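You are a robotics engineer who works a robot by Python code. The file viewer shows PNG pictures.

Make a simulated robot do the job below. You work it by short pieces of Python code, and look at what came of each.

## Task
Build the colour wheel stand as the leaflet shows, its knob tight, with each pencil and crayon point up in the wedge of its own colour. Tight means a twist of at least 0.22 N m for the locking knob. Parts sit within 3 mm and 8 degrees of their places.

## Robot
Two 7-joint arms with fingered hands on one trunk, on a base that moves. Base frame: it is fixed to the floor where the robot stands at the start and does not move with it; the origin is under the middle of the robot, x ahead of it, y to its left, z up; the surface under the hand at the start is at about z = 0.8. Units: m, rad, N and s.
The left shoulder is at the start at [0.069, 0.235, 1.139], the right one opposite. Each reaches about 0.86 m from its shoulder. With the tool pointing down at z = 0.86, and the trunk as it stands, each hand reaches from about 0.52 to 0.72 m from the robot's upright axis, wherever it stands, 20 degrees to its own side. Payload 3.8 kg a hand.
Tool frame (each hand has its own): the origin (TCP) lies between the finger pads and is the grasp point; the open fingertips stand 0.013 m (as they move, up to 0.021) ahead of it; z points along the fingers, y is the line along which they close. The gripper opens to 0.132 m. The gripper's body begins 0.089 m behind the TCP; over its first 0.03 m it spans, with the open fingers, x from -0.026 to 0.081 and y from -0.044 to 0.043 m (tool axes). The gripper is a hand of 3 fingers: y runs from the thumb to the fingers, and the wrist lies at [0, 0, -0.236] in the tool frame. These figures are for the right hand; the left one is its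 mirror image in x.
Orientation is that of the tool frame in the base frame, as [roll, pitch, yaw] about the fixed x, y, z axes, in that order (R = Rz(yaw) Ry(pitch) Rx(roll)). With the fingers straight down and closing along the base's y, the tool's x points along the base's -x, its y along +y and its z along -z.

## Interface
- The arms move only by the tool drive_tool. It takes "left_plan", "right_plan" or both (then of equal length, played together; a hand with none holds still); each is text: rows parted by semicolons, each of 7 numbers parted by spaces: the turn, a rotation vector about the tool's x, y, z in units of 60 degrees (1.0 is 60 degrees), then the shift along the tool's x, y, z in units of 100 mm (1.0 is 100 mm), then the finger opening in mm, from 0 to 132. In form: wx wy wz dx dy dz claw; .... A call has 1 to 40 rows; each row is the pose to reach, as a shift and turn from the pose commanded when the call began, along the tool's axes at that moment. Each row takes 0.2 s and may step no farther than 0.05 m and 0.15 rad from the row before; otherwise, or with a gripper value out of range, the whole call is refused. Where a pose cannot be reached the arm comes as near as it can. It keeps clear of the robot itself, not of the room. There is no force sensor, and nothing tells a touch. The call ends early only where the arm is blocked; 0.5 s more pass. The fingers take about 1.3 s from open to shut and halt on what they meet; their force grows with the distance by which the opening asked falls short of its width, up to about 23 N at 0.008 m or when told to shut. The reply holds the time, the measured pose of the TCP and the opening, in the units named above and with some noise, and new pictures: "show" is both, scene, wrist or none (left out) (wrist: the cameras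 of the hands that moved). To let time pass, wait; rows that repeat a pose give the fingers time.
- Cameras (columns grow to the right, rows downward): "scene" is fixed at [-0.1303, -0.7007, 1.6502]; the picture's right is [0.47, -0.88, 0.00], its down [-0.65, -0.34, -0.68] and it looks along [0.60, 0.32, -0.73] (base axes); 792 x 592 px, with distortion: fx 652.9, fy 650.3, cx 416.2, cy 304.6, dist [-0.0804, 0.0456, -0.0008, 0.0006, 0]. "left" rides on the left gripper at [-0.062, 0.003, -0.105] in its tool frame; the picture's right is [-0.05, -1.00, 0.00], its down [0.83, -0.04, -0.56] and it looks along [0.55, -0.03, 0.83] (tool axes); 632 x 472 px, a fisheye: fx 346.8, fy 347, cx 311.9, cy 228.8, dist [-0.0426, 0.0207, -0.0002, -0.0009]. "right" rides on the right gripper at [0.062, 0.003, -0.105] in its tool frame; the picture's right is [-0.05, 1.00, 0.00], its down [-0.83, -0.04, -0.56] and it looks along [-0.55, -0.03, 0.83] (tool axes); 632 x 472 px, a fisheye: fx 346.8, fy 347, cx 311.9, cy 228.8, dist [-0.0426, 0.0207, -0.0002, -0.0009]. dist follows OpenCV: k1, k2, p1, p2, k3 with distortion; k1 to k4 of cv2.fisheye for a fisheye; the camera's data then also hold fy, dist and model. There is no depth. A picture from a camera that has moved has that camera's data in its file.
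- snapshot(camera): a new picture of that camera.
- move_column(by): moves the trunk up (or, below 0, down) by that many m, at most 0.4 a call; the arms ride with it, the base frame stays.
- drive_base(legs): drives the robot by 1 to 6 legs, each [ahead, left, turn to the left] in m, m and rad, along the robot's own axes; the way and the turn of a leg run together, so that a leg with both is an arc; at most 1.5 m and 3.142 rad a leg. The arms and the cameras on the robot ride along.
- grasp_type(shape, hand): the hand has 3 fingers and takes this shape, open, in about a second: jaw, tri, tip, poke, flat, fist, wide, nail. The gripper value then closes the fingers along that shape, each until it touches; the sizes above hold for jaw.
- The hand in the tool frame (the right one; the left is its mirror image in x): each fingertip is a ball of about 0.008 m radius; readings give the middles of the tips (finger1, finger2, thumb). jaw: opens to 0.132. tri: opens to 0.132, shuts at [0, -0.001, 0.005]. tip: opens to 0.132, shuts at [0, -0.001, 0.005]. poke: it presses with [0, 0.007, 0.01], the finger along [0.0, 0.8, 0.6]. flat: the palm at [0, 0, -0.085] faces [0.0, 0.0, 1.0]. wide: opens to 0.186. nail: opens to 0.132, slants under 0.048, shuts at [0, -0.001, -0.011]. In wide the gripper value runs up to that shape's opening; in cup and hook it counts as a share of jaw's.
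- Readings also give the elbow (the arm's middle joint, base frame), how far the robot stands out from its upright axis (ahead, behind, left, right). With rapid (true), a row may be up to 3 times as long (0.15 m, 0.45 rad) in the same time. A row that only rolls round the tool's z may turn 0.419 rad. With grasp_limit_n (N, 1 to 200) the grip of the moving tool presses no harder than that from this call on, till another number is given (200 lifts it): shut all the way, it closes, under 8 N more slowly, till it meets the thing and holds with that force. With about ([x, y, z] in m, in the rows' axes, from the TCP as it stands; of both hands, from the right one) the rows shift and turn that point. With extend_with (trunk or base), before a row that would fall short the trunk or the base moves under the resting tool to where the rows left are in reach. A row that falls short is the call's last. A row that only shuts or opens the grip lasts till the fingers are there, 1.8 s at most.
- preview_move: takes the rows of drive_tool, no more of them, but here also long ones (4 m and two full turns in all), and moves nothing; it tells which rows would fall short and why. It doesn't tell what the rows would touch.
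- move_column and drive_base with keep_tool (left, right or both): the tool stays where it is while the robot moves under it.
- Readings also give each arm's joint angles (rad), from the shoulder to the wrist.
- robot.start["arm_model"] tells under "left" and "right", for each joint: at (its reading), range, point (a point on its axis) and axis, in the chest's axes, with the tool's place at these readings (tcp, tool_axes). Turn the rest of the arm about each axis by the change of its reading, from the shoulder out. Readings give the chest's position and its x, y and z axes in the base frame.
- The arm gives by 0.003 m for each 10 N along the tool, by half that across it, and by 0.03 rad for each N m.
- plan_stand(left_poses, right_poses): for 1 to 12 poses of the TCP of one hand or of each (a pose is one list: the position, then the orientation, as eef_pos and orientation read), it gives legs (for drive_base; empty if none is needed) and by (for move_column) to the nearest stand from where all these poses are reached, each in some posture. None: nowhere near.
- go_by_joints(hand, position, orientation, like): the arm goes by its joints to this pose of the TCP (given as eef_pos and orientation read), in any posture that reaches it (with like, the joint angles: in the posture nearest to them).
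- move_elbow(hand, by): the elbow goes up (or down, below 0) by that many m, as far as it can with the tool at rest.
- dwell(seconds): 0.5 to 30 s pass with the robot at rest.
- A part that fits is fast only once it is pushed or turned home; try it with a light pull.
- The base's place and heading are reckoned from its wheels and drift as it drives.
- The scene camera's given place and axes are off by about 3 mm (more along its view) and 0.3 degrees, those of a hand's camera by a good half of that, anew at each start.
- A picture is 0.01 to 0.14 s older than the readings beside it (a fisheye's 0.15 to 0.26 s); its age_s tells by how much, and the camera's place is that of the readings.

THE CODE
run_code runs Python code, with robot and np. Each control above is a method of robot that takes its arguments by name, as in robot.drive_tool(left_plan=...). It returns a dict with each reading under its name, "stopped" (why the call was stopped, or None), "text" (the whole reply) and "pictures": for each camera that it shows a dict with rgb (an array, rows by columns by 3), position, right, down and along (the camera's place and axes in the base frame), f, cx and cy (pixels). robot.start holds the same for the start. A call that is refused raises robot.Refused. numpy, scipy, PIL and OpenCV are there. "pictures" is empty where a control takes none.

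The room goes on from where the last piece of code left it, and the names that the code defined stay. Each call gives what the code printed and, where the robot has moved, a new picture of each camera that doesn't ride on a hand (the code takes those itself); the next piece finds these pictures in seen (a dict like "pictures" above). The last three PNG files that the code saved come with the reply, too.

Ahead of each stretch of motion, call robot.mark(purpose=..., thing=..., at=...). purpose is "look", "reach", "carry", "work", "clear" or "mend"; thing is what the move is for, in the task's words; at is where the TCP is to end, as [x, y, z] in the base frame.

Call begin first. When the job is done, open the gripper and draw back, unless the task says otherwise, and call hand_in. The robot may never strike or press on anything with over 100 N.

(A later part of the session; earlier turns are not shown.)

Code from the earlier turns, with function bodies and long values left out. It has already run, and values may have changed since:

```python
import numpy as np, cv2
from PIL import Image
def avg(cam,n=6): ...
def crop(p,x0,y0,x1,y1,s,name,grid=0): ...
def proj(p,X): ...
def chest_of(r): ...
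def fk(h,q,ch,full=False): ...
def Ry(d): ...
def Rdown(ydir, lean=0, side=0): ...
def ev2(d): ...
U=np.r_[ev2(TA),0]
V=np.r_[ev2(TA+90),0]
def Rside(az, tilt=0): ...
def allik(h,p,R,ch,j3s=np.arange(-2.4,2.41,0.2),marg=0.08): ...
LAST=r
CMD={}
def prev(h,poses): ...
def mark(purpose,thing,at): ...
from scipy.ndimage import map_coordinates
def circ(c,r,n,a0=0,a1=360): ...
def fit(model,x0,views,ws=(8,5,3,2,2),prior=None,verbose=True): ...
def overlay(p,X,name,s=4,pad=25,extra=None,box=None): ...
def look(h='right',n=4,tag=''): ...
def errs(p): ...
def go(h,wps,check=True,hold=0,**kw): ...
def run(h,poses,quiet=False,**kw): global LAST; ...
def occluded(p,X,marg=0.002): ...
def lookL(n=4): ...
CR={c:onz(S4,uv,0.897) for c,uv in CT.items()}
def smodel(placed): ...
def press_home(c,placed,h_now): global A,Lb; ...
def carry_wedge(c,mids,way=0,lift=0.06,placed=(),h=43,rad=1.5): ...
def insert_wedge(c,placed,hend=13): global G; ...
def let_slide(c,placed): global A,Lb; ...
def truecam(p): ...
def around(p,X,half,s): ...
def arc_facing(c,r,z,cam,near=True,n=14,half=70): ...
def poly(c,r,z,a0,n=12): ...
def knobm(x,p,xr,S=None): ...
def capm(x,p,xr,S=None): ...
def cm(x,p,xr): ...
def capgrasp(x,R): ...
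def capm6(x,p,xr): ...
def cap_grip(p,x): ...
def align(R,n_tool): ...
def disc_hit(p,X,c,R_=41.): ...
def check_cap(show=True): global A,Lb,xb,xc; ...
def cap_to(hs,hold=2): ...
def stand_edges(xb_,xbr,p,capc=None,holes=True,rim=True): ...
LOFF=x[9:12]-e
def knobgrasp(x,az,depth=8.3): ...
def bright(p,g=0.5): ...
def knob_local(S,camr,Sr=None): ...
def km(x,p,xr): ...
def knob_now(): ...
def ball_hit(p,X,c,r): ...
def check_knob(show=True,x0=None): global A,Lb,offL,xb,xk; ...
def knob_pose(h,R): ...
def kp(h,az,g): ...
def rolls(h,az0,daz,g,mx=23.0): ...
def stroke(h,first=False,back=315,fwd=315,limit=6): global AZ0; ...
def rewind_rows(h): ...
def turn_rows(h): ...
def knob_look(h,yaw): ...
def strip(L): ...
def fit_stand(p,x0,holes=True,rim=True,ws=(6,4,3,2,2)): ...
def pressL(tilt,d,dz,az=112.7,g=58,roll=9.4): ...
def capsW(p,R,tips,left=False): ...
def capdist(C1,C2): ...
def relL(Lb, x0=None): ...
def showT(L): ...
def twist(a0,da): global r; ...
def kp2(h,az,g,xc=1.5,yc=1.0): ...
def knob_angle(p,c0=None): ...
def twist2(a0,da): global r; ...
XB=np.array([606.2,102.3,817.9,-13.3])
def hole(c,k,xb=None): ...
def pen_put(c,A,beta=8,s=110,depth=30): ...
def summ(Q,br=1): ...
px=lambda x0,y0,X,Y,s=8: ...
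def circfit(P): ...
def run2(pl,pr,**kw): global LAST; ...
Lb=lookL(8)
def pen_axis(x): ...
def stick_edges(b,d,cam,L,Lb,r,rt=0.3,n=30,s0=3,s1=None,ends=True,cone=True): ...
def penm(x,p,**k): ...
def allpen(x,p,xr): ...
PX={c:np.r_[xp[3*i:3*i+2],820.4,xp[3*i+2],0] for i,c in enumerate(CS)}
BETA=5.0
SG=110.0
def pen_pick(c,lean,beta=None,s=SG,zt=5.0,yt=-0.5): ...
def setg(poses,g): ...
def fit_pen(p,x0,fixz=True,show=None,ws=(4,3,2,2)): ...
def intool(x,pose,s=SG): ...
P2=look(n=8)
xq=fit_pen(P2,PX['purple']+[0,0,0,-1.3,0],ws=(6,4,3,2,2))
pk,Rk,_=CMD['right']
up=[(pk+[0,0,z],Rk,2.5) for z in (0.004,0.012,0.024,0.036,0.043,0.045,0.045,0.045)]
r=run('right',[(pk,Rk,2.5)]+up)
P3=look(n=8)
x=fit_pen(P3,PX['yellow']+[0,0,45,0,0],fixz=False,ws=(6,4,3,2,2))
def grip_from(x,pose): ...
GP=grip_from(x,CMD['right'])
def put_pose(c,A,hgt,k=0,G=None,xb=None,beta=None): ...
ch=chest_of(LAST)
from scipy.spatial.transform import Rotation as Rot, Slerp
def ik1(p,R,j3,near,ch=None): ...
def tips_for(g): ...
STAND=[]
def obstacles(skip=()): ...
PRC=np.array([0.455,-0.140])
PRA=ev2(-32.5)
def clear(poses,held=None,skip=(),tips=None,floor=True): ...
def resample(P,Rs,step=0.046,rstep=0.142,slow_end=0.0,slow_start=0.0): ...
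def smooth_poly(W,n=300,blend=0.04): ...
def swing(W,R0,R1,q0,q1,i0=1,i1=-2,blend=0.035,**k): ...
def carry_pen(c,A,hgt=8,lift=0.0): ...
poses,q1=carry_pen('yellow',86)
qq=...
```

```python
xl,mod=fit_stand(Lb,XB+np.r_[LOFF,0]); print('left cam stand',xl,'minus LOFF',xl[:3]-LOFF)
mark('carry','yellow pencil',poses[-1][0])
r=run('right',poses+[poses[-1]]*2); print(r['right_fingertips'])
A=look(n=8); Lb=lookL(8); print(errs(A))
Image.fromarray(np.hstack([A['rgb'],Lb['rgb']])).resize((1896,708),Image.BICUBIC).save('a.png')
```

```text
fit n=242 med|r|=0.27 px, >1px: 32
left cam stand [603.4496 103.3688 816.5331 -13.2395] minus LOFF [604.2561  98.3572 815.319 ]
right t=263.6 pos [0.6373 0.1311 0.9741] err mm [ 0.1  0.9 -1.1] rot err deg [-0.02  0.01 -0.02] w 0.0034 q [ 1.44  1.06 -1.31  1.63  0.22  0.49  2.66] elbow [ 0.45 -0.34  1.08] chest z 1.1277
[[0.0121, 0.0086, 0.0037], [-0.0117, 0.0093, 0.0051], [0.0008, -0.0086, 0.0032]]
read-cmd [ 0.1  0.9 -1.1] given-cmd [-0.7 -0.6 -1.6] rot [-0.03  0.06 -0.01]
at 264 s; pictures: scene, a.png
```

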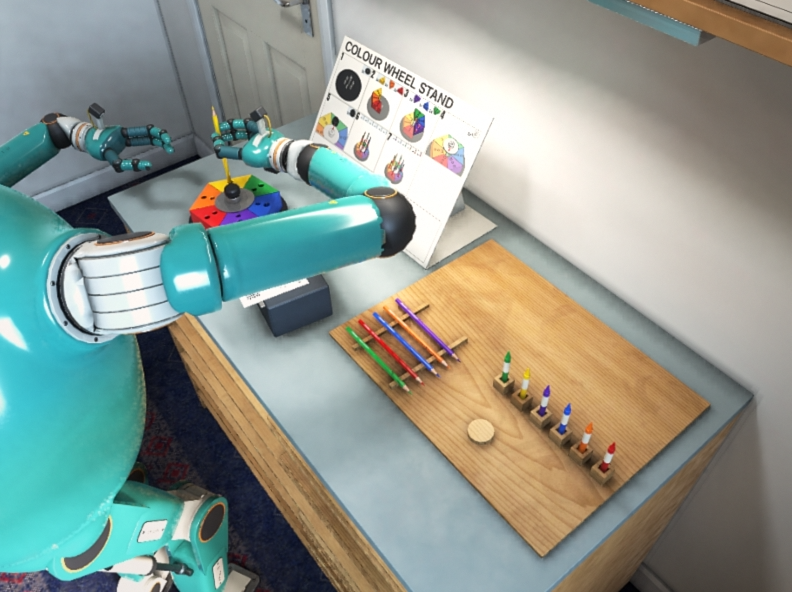

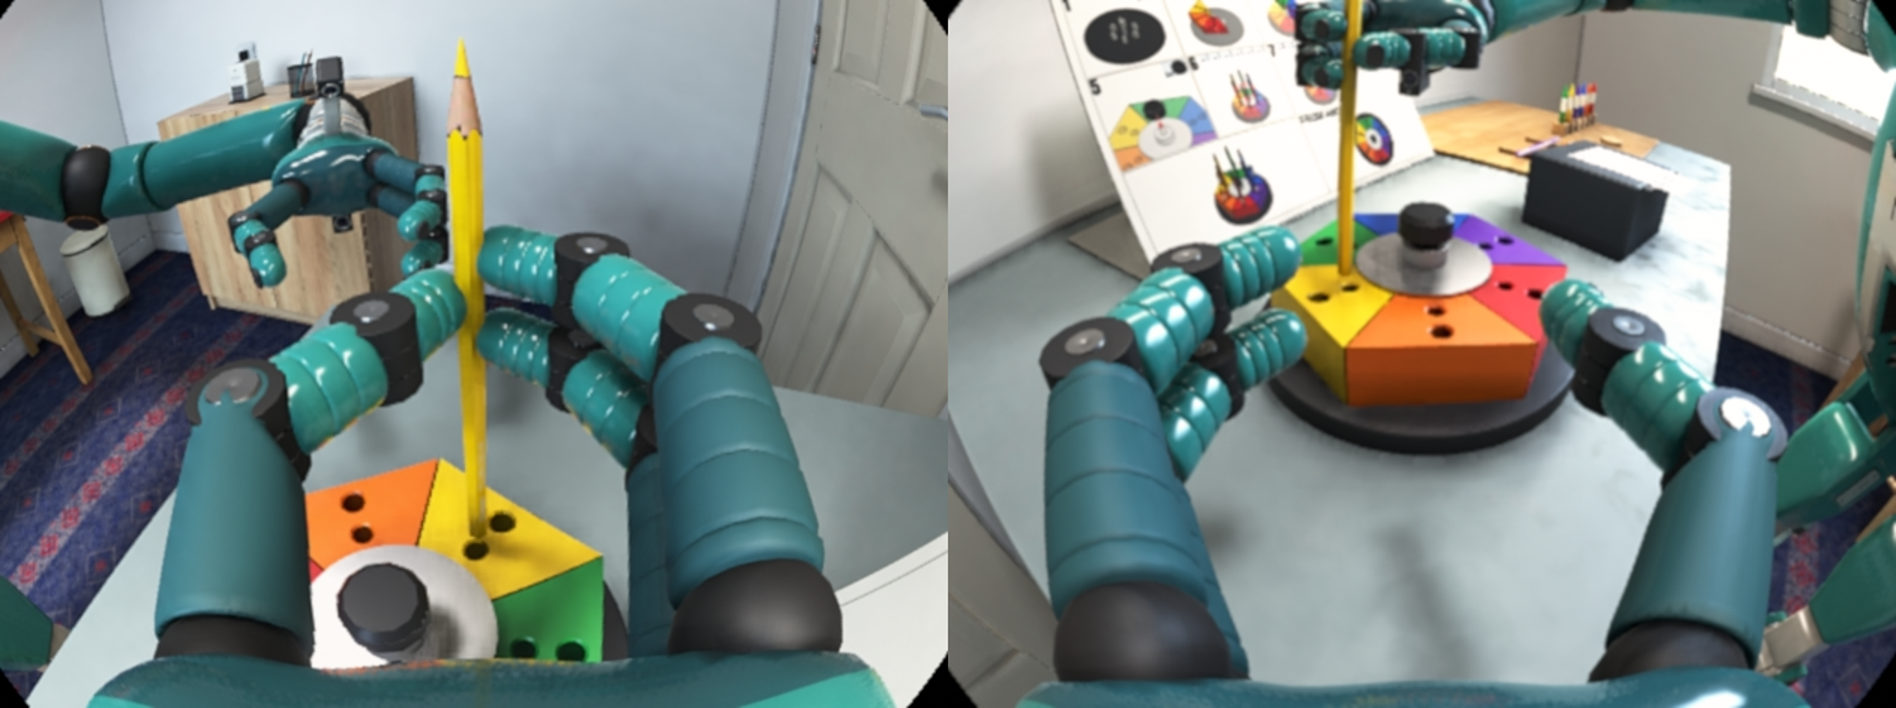

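```python
def vaxis(x):
    d=np.array([np.tan(np.radians(x[3])),np.tan(np.radians(x[4])),1.]); return np.array(x[:3]),d/np.linalg.norm(d)
DIM=[(174.0,155.0,3.55,0.3),(88.0,72.0,4.5,1.0)]
def palm_hidden(p,X):
    return proj(p,X)[:,1]>432
def fit_put(c,k,A,Lb,S=None,G=None,show=True,ws=(6,4,3,2,1.5),smin=0):
    G=GP if G is None else G; P_,R_=A['tool']; b0=P_*1000+R_@G[0]; d0=R_@G[1]
    x0=np.r_[b0,np.degrees(np.arctan(d0[:2]/d0[2])),XB,OFFL,0,0,OFFS]
    A=dict(A); Lb=dict(Lb); A['caps']=[(a,b,r_-0.002) for a,b,r_ in A['caps']]
    Lb['caps']=Lb['caps']+[(a+OFFL/1000,b+OFFL/1000,r_) for a,b,r_ in A['caps']]
    others=[(a,b,r_-0.001) for n,a,b,r_ in obstacles(skip=[(c,k)]) if n[:4]!='left' and n[:3]!='cr_']
    A['caps']=A['caps']+others; Lb['caps']=Lb['caps']+[(a+OFFL/1000,b+OFFL/1000,r_) for a,b,r_ in others]
    if S is not None: S=dict(S); S['caps']=A['caps']+capsW(P_,R_,LAST['right_fingertips'])[9:]
    L,Lbd,rr,rt=DIM[k]
    def mod(x,p,xr):
        b,d=vaxis(x[:5]); br,dr=vaxis(xr[:5])
        X,T=stick_edges(b,d,p['position'],L,Lbd,rr-(1.2 if p is S else 0),rt,n=40); Xr,_=stick_edges(br,dr,p['position'],L,Lbd,rr,rt,n=40)
        m=Xr[:,2]>(xr[7]+36.3+smin)/1000
        if p is S: m&=Xr[:,2]>0.89
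        X,T,Xr=X[m],T[m],Xr[m]
        if p is S: return X+x[14:17]/1000,T
        cc=np.r_[xr[5:7],xr[7]+39.3]; Y,Ty=stand_edges(x[5:9],xr[5:9],p,cc); Yr,_=stand_edges(xr[5:9],xr[5:9],p,cc)
        kk=~occluded(dict(p,caps=[(br/1000+dr*0.003+(OFFL/1000 if p is Lb else 0),(br+dr*L)/1000,rr/1000-0.0005)]),Yr+(OFFL/1000 if p is Lb else 0))
        X,T,Xr=np.vstack([X,Y[kk]]),np.vstack([T,Ty[kk]]),np.vstack([Xr,Yr[kk]])
        m=~palm_hidden(p,Xr); X,T=X[m],T[m]
        if p is Lb: c0=np.r_[XB[:2],854]/1000; X=(X-c0)@Rot.from_rotvec(np.radians([x[12],0,x[13]])).as_matrix().T+c0+x[9:12]/1000
        return X,T
    def prior(x):
        b,d=vaxis(x[:5]); bt=R_.T@(b-P_*1000); dt=R_.T@d
        return np.r_[(x[9:12]-OFFL)*0.05,x[12:14]*2,(x[14:17]-OFFS)*0.05,(dt-G[1])*10,(bt-G[0])*0.05]
    x=fit(mod,x0,[A,Lb]+([S] if S is not None else []),ws=ws,prior=prior)
    b,d=vaxis(x[:5]); H=hole(c,k,x[5:9]); G2=(R_.T@(b-P_*1000),R_.T@d); s=(H[2]-b[2])/d[2]
    print('butt-hole',(b-H).round(2),'tilt',x[3:5].round(2),'stand',x[5:9].round(2),'offL',x[9:14].round(2),'offS',x[14:].round(1),'\n grip change',(G2[0]-G[0]).round(1),np.degrees(G2[1]-G[1]).round(2))
    if show:
        ims=[]
        for p,o in ((A,0),(Lb,x[9:12])):
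            u,v=proj(p,(H+o+[0,0,6])/1000).astype(int); hw=45 if p is A else 36
            ims.append(cv2.resize(overlay(p,mod(x,p,x)[0],None,8 if p is A else 10,box=(u-hw,v-hw,u+hw,v+hw)),(720,720)))
        Image.fromarray(np.hstack(ims)).save('b.png')
        ims=[overlay(A,mod(x,A,x)[0],None,2,box=(190,0,440,440)),overlay(Lb,mod(x,Lb,x)[0],None,2,box=(190,0,440,440))]
        if S is not None: ims.append(cv2.resize(overlay(S,mod(x,S,x)[0],None,6,box=(175,85,295,232)),(720,880)))
        Image.fromarray(np.hstack(ims)).save('a.png')
    return x,G2
OFFL=np.array([-2.0,2.0,-1.0]); OFFS=np.array([0.,0,0]); S=avg('scene',8)
x,G2=fit_put('yellow',0,A,Lb,S)
```

```text
fit n=539 med|r|=0.33 px, >1px: 90
butt-hole [1.01 2.17 8.05] tilt [-0.55 -1.21] stand [605.02  97.76 820.13 -13.44] offL [-1.74  5.43 -3.37 -0.07  0.08] offS [-3.  -2.6 -1.7] 
 grip change [ 2.1  0.2 -2.6] [-0.09 -0.47 -1.24]
at 264 s; pictures: b.png, a.png
```

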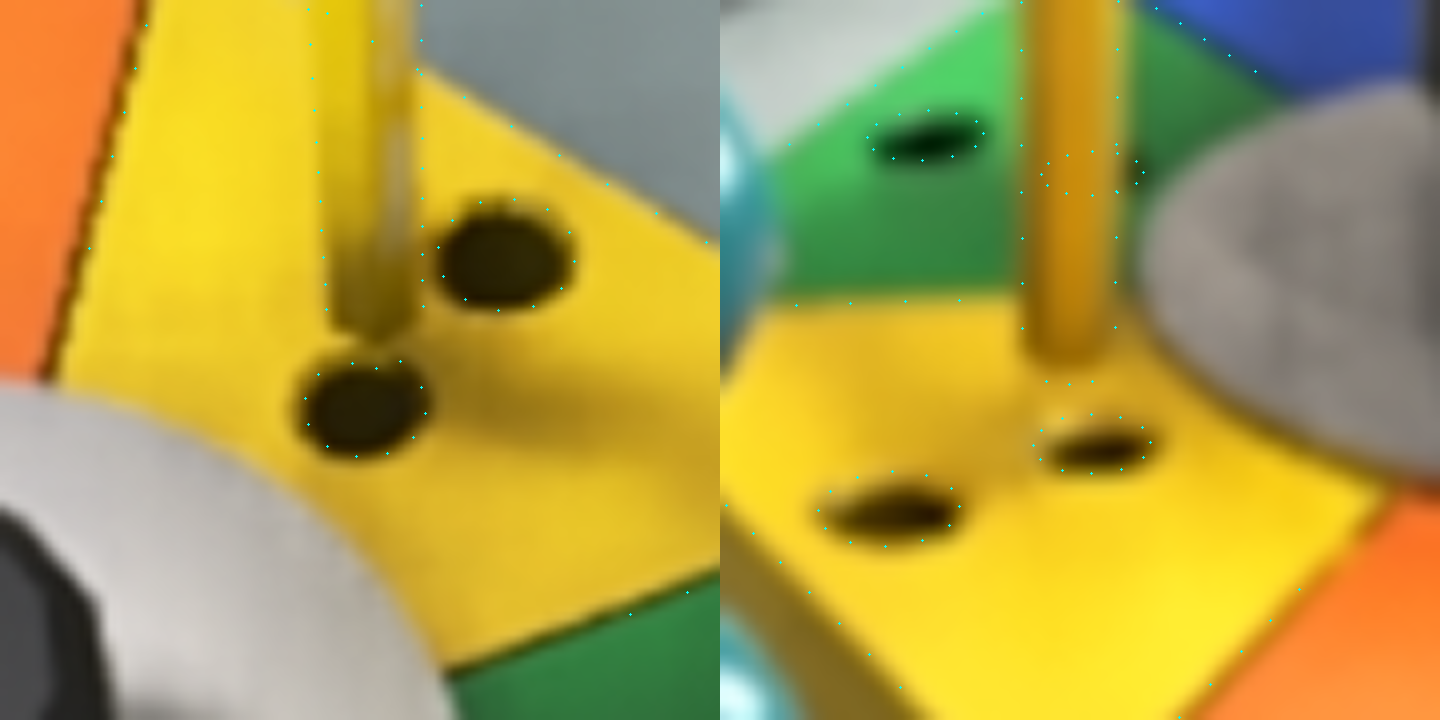

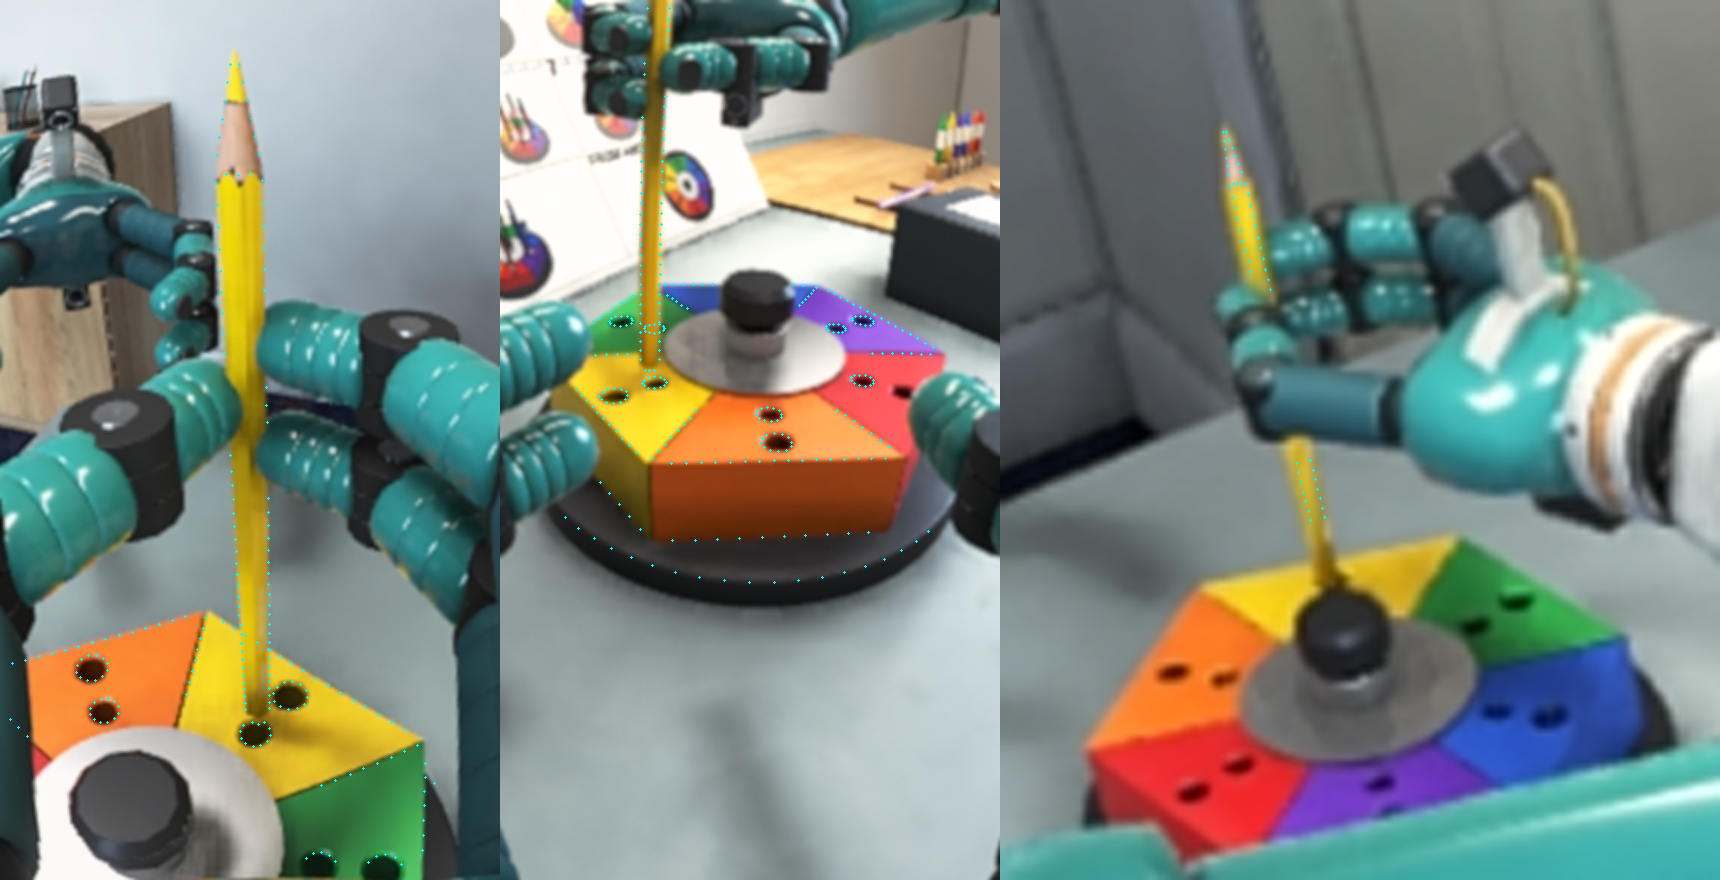

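```python
def butt_fix(x,c,k,A,Lb,man=None,show=True):
    """the butt's end from its outline in the two hand pictures; lateral place from the fitted shaft"""
    b,d=vaxis(x[:5]); rr=DIM[k][2]-0.35; H=hole(c,k,x[5:9]); rows=[];rhs=[];marks=[]
    for n,(p,o) in enumerate(((A,np.zeros(3)),(Lb,x[9:12]))):
        cam=p['position']*1000-o; v=b-cam; s=np.cross(d,v); s/=np.linalg.norm(s); w=np.cross(s,d)
        if w@v<0: w=-w
        e=b-w*rr; hs=np.arange(-4,7.01,0.1); im=cv2.GaussianBlur(p['rgb'].astype(np.float32),(0,0),0.5); prof=0
        for t in (-1,0,1):
            uv=proj(p,(e+o+t*s+hs[:,None]*d)/1000); prof=prof+np.stack([map_coordinates(im[...,j],[uv[:,1],uv[:,0]],order=1) for j in range(3)],-1)/3
        g=np.linalg.norm(np.gradient(prof,axis=0),axis=1); pk_=[i for i in range(1,len(g)-1) if g[i]>=g[i-1] and g[i]>g[i+1] and g[i]>0.15*g.max()]
        cand=[(round(hs[i],1),round(float(g[i]),1)) for i in pk_]
        good=[i for i in pk_ if g[i]>0.33*g.max()] or pk_
        hb=hs[max(good,key=lambda i:g[i]*np.exp(-0.5*((hs[i]-1.5)/2.2)**2))] if man is None or man[n] is None else man[n]
        print('  view',n,'edges',[(float(a),b_) for a,b_ in cand],'->',round(hb,1))
        q=e+d*hb; ray_=(q-cam)/np.linalg.norm(q-cam); nrm=np.cross(s,ray_)
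        rows+=[nrm,s*(1 if n==0 else 0.7)]; rhs+=[nrm@(q+w*rr),(s@b)*(1 if n==0 else 0.7)]; marks.append((p,o,q))
    B=np.linalg.lstsq(np.array(rows),np.array(rhs),rcond=None)[0]
    print('  butt-hole',(B-H).round(2),'res',(np.array(rows)@B-rhs).round(2))
    if show:
        ims=[]
        for (p,o,q),hw,sc in zip(marks,(30,20),(12,18)):
            u,v=proj(p,(H+o+[0,0,5])/1000).astype(int)
            ims.append(overlay(dict(p,caps=[]),(np.vstack([circ(H,5.5+0.8*k,24)[0],circ(B,DIM[k][2],12)[0]])+o)/1000,None,sc,box=(u-hw,v-hw,u+hw,v+hw),extra=np.array([q+o])/1000))
        Image.fromarray(np.hstack(ims)).save('b.png')
    return B-H
XB=np.r_[605.0,98.0,820.0,-13.4]; OFFL=x[9:12].copy(); OFFS=x[14:17].copy()
DIM[0]=(172.0,153.0,3.5,0.3)
Gt=(G2[0]+G2[1]*2.0,G2[1])
x,G2=fit_put('yellow',0,A,Lb,S,G=Gt,ws=(2,1.5,1.5),show=False)
e=butt_fix(x,'yellow',0,A,Lb)
```

```text
fit n=542 med|r|=0.30 px, >1px: 88
butt-hole [0.89 3.51 9.95] tilt [-0.53 -1.73] stand [605.07  97.67 820.28 -13.44] offL [-1.85  5.36 -3.64 -0.08  0.1 ] offS [-4.  -4.5 -0.7] 
 grip change [ 0.2 -0.1  1.3] [-0.05  0.06 -0.52]
  view 0 edges [(-3.4, 2.1), (-2.1, 0.4), (-1.7, 1.0), (0.4, 1.2), (1.7, 0.4), (4.1, 0.4)] -> 0.4
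  view 1 edges [(-3.4, 1.2), (0.1, 4.0), (0.9, 2.2), (3.5, 0.8), (4.3, 0.7)] -> 0.1
  butt-hole [ 0.89  3.63 10.12] res [ 0.    0.01 -0.    0.02]
at 264 s; pictures: b.png
```

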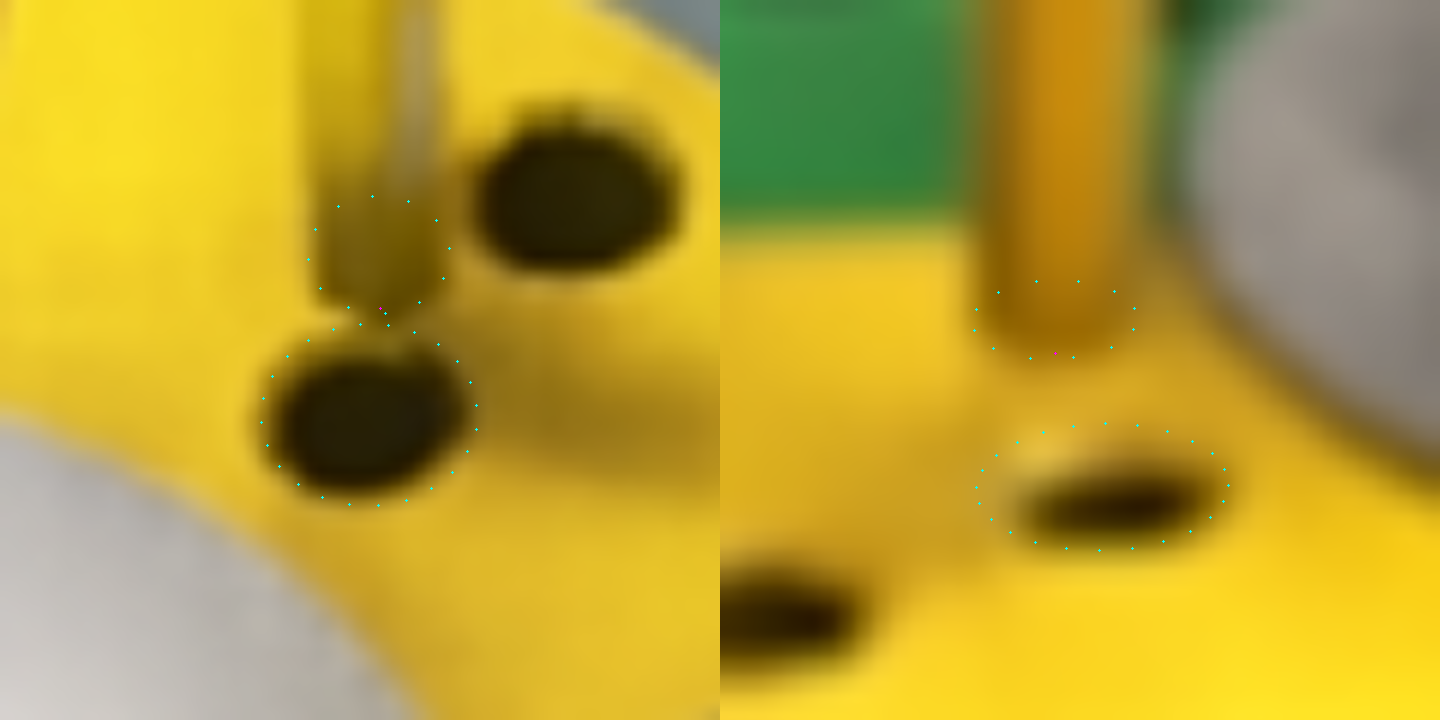

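```python
def aim(x,e,G,hgt,ftilt=(1.0,0.7)):
    """pose that puts the butt hgt over the hole"""
    P_,R_,g=CMD['right']; b,d=vaxis(np.r_[x[:3],x[3]*ftilt[0],x[4]*ftilt[1]]); bw=P_*1000+R_@G[0]
    R=align(R_,R_.T@d); return (bw-e+[0,0,hgt]-R@G[0])/1000,R,g
GP=G2; p1,R1,g=aim(x,e,GP,2.5)
mark('carry','yellow pencil',p1)
r=go('right',[(p1+[0,0,0.003],R1,g),(p1,R1,g)],step=0.005,blend=0.002,ease=False,hold=2)
A=look(n=8); Lb=lookL(8); S=avg('scene',8); print(errs(A))
x,G2=fit_put('yellow',0,A,Lb,S,ws=(3,2,1.5,1.5),show=False)
e=butt_fix(x,'yellow',0,A,Lb)
```

```text
right t=264.5 pos [0.6386 0.1294 0.9677] err mm [1.3 0.5 0. ] rot err deg [0.19 0.13 0.06] w 0.0034 q [ 1.45  1.06 -1.33  1.62  0.21  0.49  2.67] elbow [ 0.45 -0.34  1.08] chest z 1.1277
read-cmd [1.3 0.5 0. ] given-cmd [ 1.   0.9 -0.1] rot [0.32 0.22 0.07]
  fit n=540 med|r|=0.29 px, >1px: 78
butt-hole [0.54 0.68 3.36] tilt [ 0.04 -0.33] stand [604.53  96.56 819.15 -13.33] offL [-1.32  6.54 -2.39 -0.09  0.06] offS [-3.1 -4.3  0.5] 
 grip change [-0.1 -0.1 -0.2] [0.02 0.02 0.19]
  view 0 edges [(-0.3, 1.5), (1.0, 0.8), (2.2, 0.4), (4.9, 0.4)] -> -0.3
  view 1 edges [(-3.7, 9.5), (-2.8, 5.9), (-1.6, 3.1), (-0.7, 3.6), (0.7, 2.3)] -> -0.7
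  butt-hole [0.53 0.84 2.75] res [ 0.01  0.02 -0.    0.03]
at 265 s; pictures: scene, b.png
```

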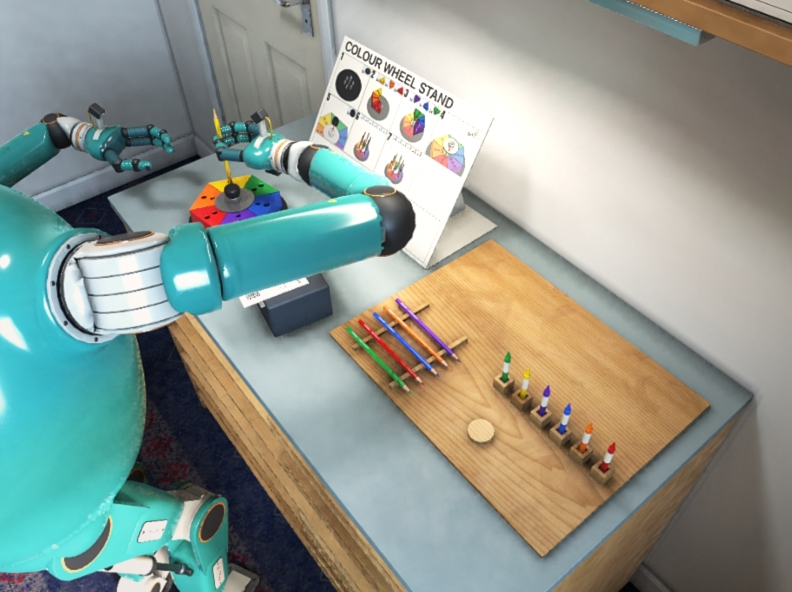

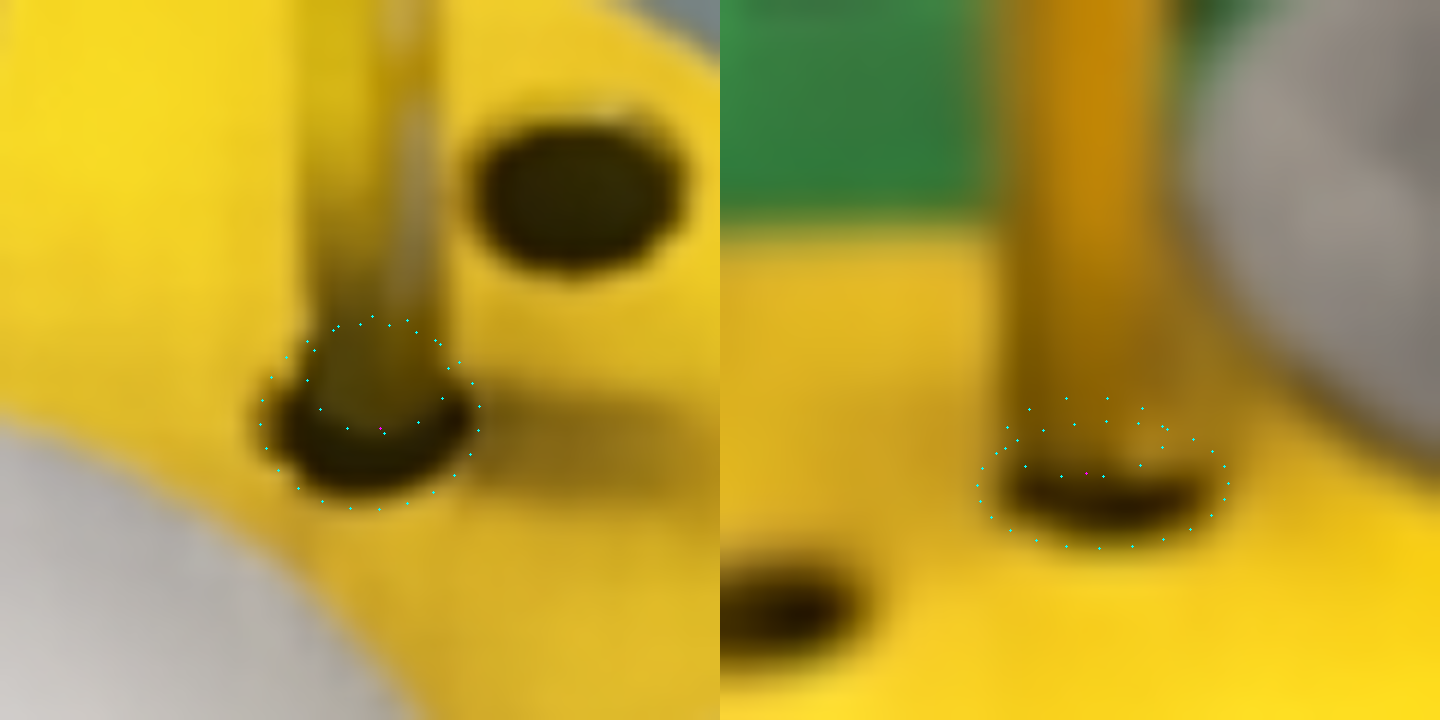

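```python
def slip(A0,A1,box=(270,10,350,150)):
    # shift of the held thing's upper end in the hand picture, px
    a=A0['rgb'][box[1]:box[3],box[0]:box[2]]; b=A1['rgb'][box[1]:box[3],box[0]:box[2]]
    return np.hstack([cv2.resize(z,None,fx=5,fy=5,interpolation=2) for z in (a,b)])
def show_in(A0,A,Lb,c,k):
    H=hole(c,k); u,v=proj(A,(H+[0,0,10])/1000).astype(int); u2,v2=proj(Lb,(H+OFFL+[0,0,10])/1000).astype(int)
    f=lambda p,u,v,hw: cv2.resize(cv2.copyMakeBorder(p['rgb'],99,99,99,99,0)[v+99-hw:v+99+hw,u+99-hw:u+99+hw],(700,700),interpolation=2)
    Image.fromarray(np.hstack([slip(A0,A),f(A,u,v,50),f(Lb,u2,v2,40)])).save('a.png')
XB=x[5:9].copy(); OFFL=x[9:12].copy(); GP=G2
p1,R1,g=aim(x,e,GP,0,(0,0)); A0=A
mark('carry','yellow pencil',p1-[0,0,0.012])
r=run('right',[(p1+[0,0,z/1000],R1,g) for z in (1.5,-0.5,-3,-6.5,-10,-12,-12,-12)]); print(r['right_fingertips'])
A=look(n=8); Lb=lookL(8); show_in(A0,A,Lb,'yellow',0)
```

```text
right t=266.2 pos [0.6363 0.1273 0.9522] err mm [-0.5 -0.8 -0.7] rot err deg [ 0.37  0.12 -0.  ] w 0.0018 q [ 1.42  1.04 -1.33  1.6   0.21  0.5   2.64] elbow [ 0.45 -0.33  1.07] chest z 1.1277
[[0.0117, 0.0065, 0.0028], [-0.0118, 0.005, 0.0033], [0.0001, -0.0057, 0.0025]]
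at 266 s; pictures: scene
```

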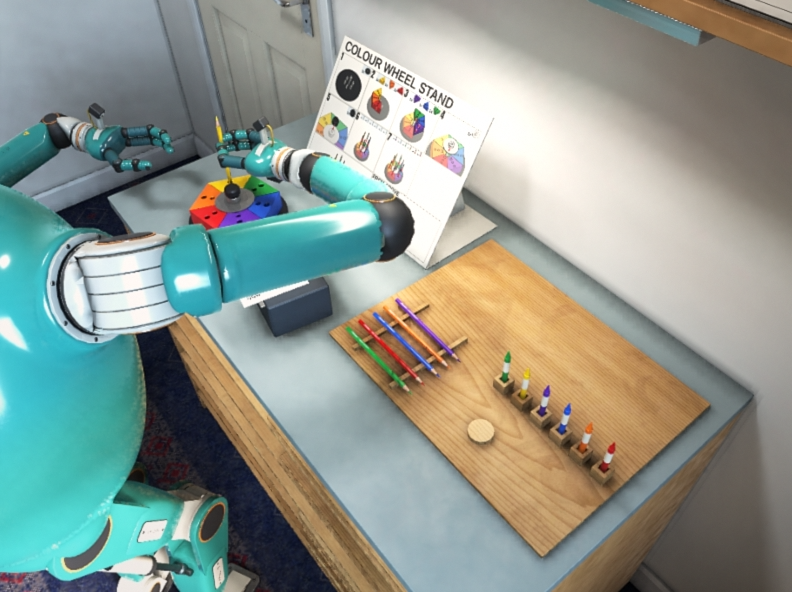

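```python
show_in(A0,A,Lb,'yellow',0)
Image.fromarray(np.hstack([cv2.resize(z['rgb'][0:440,190:440],None,fx=2.5,fy=2.5,interpolation=2) for z in (A0,A,Lb)])).save('c.png')
print(LAST['text'][:600])
```

```text
clock: 266.2
left_eef_pos: [0.5827, 0.262, 0.924]
left_orientation: [-3.13, 1.524, 1.757]
left_grip_width: 0.0577
left_shape: jaw
left_fingertips: [[-0.0114, 0.0375, 0.0047], [0.0125, 0.0375, 0.0051], [-0.0004, -0.0382, 0.005]]
left_joint angles: [0.803, 0.773, -0.234, 1.382, -0.845, 1.281, -3.0]
left_elbow: [0.2447, 0.5119, 0.9196]
right_eef_pos: [0.6363, 0.1273, 0.9522]
right_orientation: [2.949, -1.479, 1.693]
right_grip_width: 0.0018
right_shape: jaw
right_fingertips: [[0.0117, 0.0065, 0.0028], [-0.0118, 0.005, 0.0033], [0.0001, -0.0057, 0.0025]]
right_joint angles: [1.421, 1.045, -1.326,
at 266 s; pictures: c.png
```

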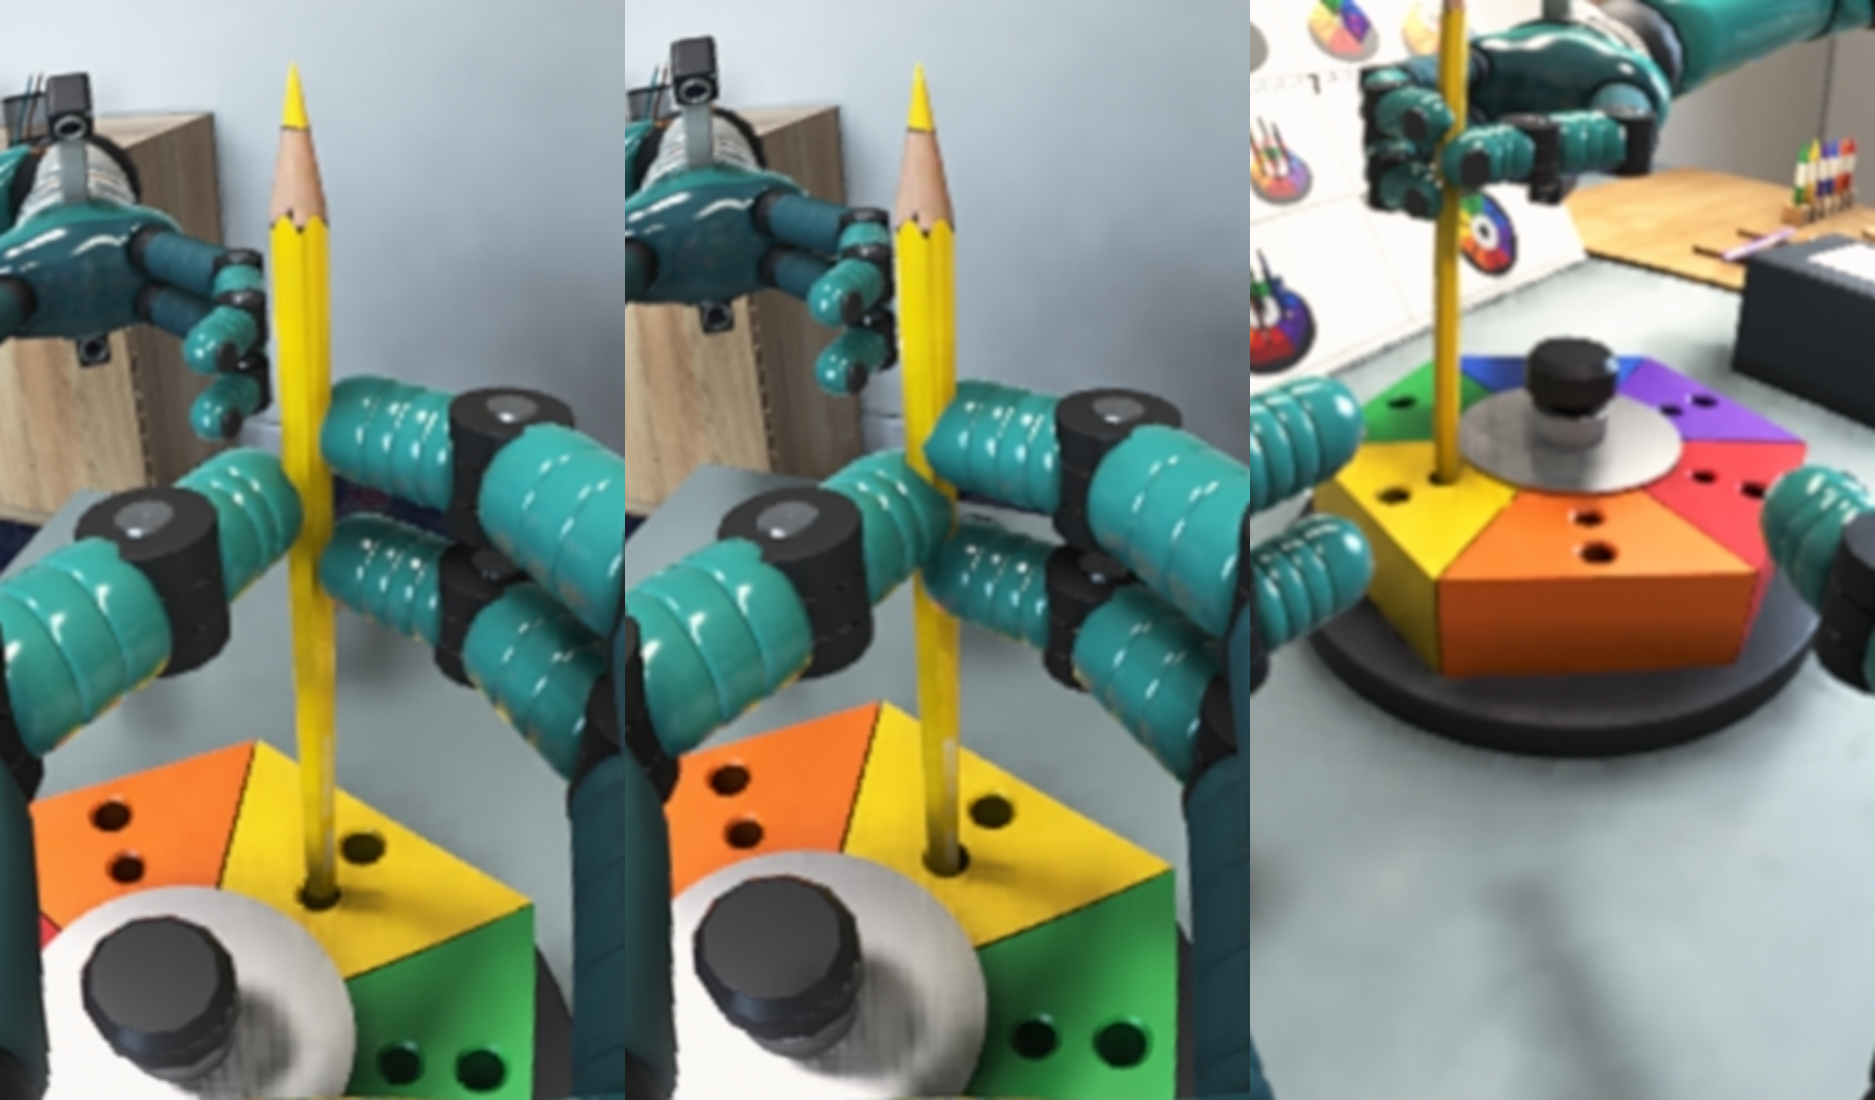

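```python
def pen_pick(c,lean,beta=None,s=SG,zt=4.3,yt=-0.5):
    b,d=pen_axis(PX[c]); R=Rdown(PX[c][3]-90,lean)@Ry(-(BETA if beta is None else beta))
    return (b+d*s-R@np.array([0,yt,zt]))/1000,R
def back_to(p0,R0,hov,Rk,g0=20,g1=13):
    q0=np.array(LAST['right_joint angles']); q1=ik1(hov,Rk,-1.15,np.array([1.1,1.9,-1.1,1.6,-1.1,1.2,0.5]))
    zb=np.r_[R0[:2,2],0]; zb/=np.linalg.norm(zb)
    W=[p0,p0-zb*0.035+[0,0,0.002],p0-zb*0.11+[0,0,0.035],np.r_[hov[:2]*0.72+(p0-zb*0.11)[:2]*0.28,0.965],hov+[0,0,0.03],hov]
    L=swing(W,R0,Rk,q0,q1,2,4,blend=0.025,slow_start=1)
    return [(p,R,g0 if i<len(L)//2 else g1) for i,(p,R) in enumerate(L)]
p0,R0,g=CMD['right']; down=[(p0-[0,0,z/1000],R0,g) for z in (3,9,15,20,22.5)]; pe=down[-1][0]
pk,Rk=pen_pick('orange',0); hov=pk+[0,0,0.035]
STAND=[('yellow',0)]
bk=back_to(pe,R0,hov,Rk); rel=[(pe,R0,g),(pe,R0,20)]
print(len(down+rel+bk),clear(bk[3:]),clear(rel[1:],skip=[('yellow',0)]))
prev('right',down+rel+bk)
mark('carry','yellow pencil',pe); r=run('right',down+rel+[rel[-1]],quiet=True)
A=look(n=4); Lb=lookL(4)
Image.fromarray(np.hstack([cv2.resize(z['rgb'][0:440,190:440],None,fx=2.5,fy=2.5,interpolation=2) for z in (A,Lb)])).save('a.png'); print(r['right_fingertips'])
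```

```text
35 {'board': (34, 24, 0)} {'knob': (25, 0, 7)}
35 rows: every row is in reach
[[0.0124, 0.0169, 0.0046], [-0.0119, 0.018, 0.0057], [0.0003, -0.0188, 0.0045]]
at 269 s; pictures: scene, a.png
```

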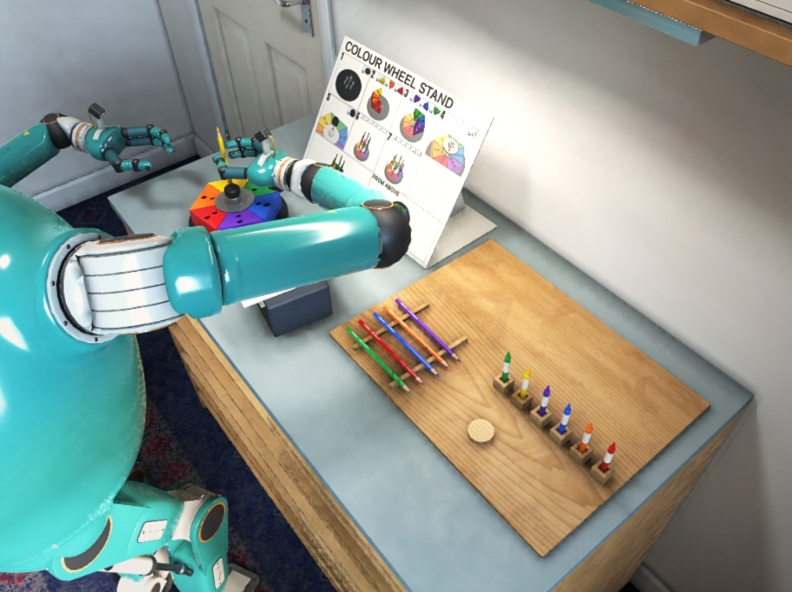

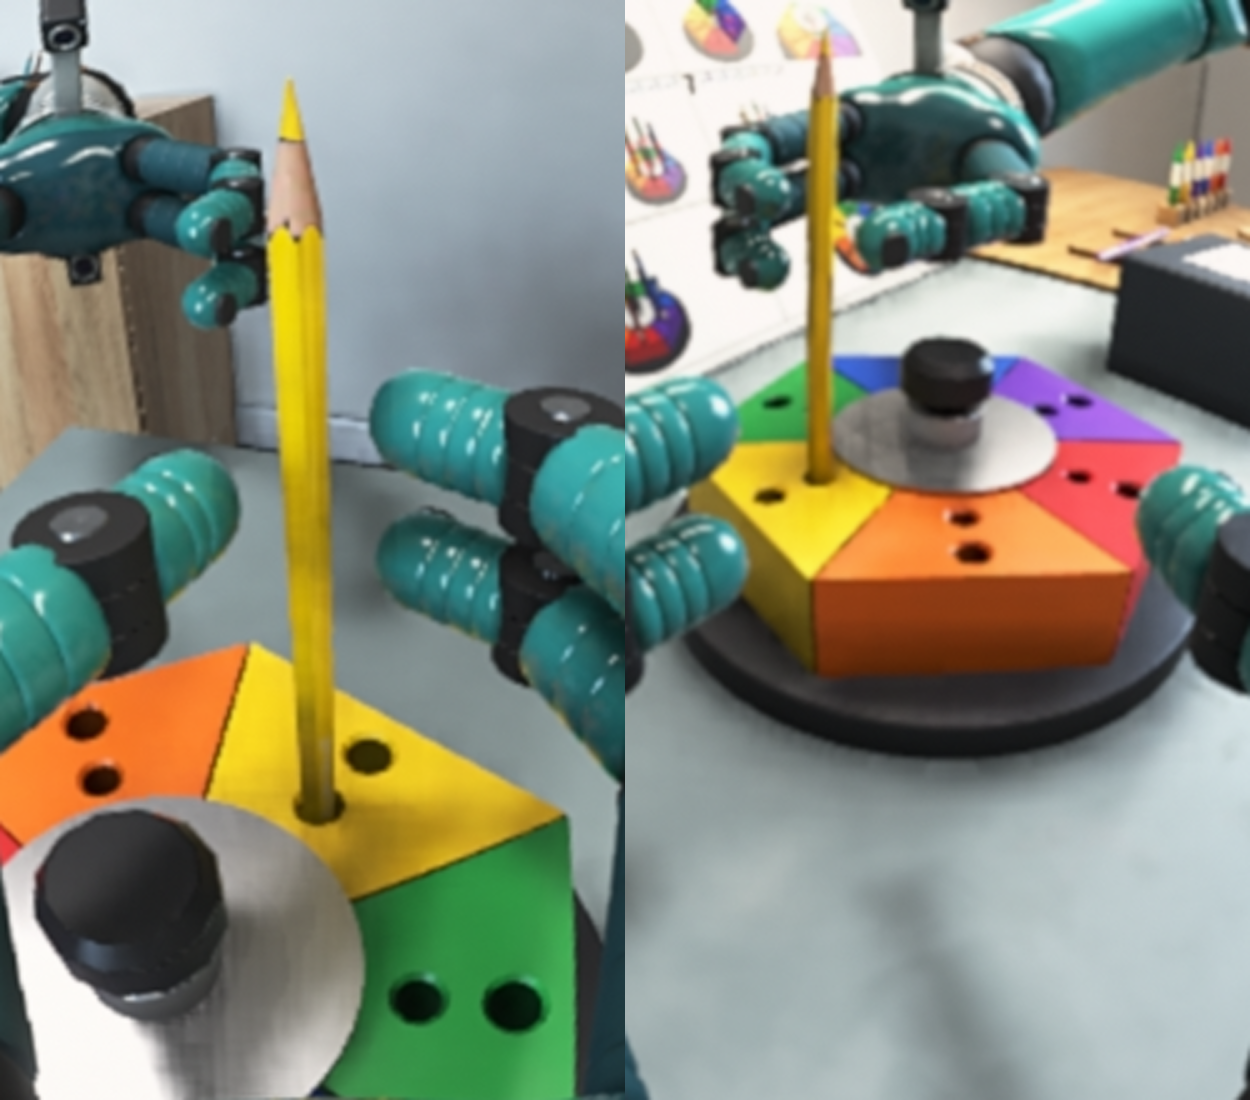

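```python
mark('reach','orange pencil',hov)
r=run('right',bk+[bk[-1]]*2); print(r['right_fingertips'])
P1=look(n=8); print(errs(P1))
for c in ('purple','orange','blue'):
    x=fit_pen(P1,PX[c]); print(c,(x-PX[c]).round(2),intool(x,CMD['right'])); PX[c]=x
overlay(P1,np.vstack([penm(PX[c],P1)[0] for c in ('purple','orange','blue')]),'a.png',3,box=(190,0,520,400))
Lb=lookL(6); crop(Lb,190,0,440,320,3,'b.png')
```

```text
right t=275.0 pos [ 0.4742 -0.3932  0.8598] err mm [-0.1 -0.5  0.1] rot err deg [ 0.22  0.25 -0.1 ] w 0.0138 q [ 1.06  2.12 -1.23  2.02 -1.21  0.92  0.68] elbow [ 0.22 -0.47  1.26] chest z 1.1269
[[0.0121, 0.0144, 0.0048], [-0.0118, 0.0149, 0.0043], [-0.0003, -0.0148, 0.0039]]
read-cmd [-0.1 -0.5  0.1] given-cmd [-0.9 -1.  -0.2] rot [ 0.08  0.18 -0.13]
  fit n=60 med|r|=0.43 px, >1px: 9
purple [-0.3   1.14 -0.03  0.1   0.01] at x=0: s=109.6 y=-23.80 z=39.46  yaw 1.63 pitch 5.00
  fit n=72 med|r|=0.34 px, >1px: 28
orange [ 0.55  2.86  0.01  0.13 -0.  ] at x=0: s=109.8 y=-0.13 z=39.44  yaw -0.13 pitch 5.00
  fit n=49 med|r|=0.38 px, >1px: 6
blue [ 0.73  1.6  -0.05  0.01  0.  ] at x=0: s=106.8 y=22.93 z=39.47  yaw 0.02 pitch 5.00
at 275 s; pictures: scene, a.png, b.png
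```

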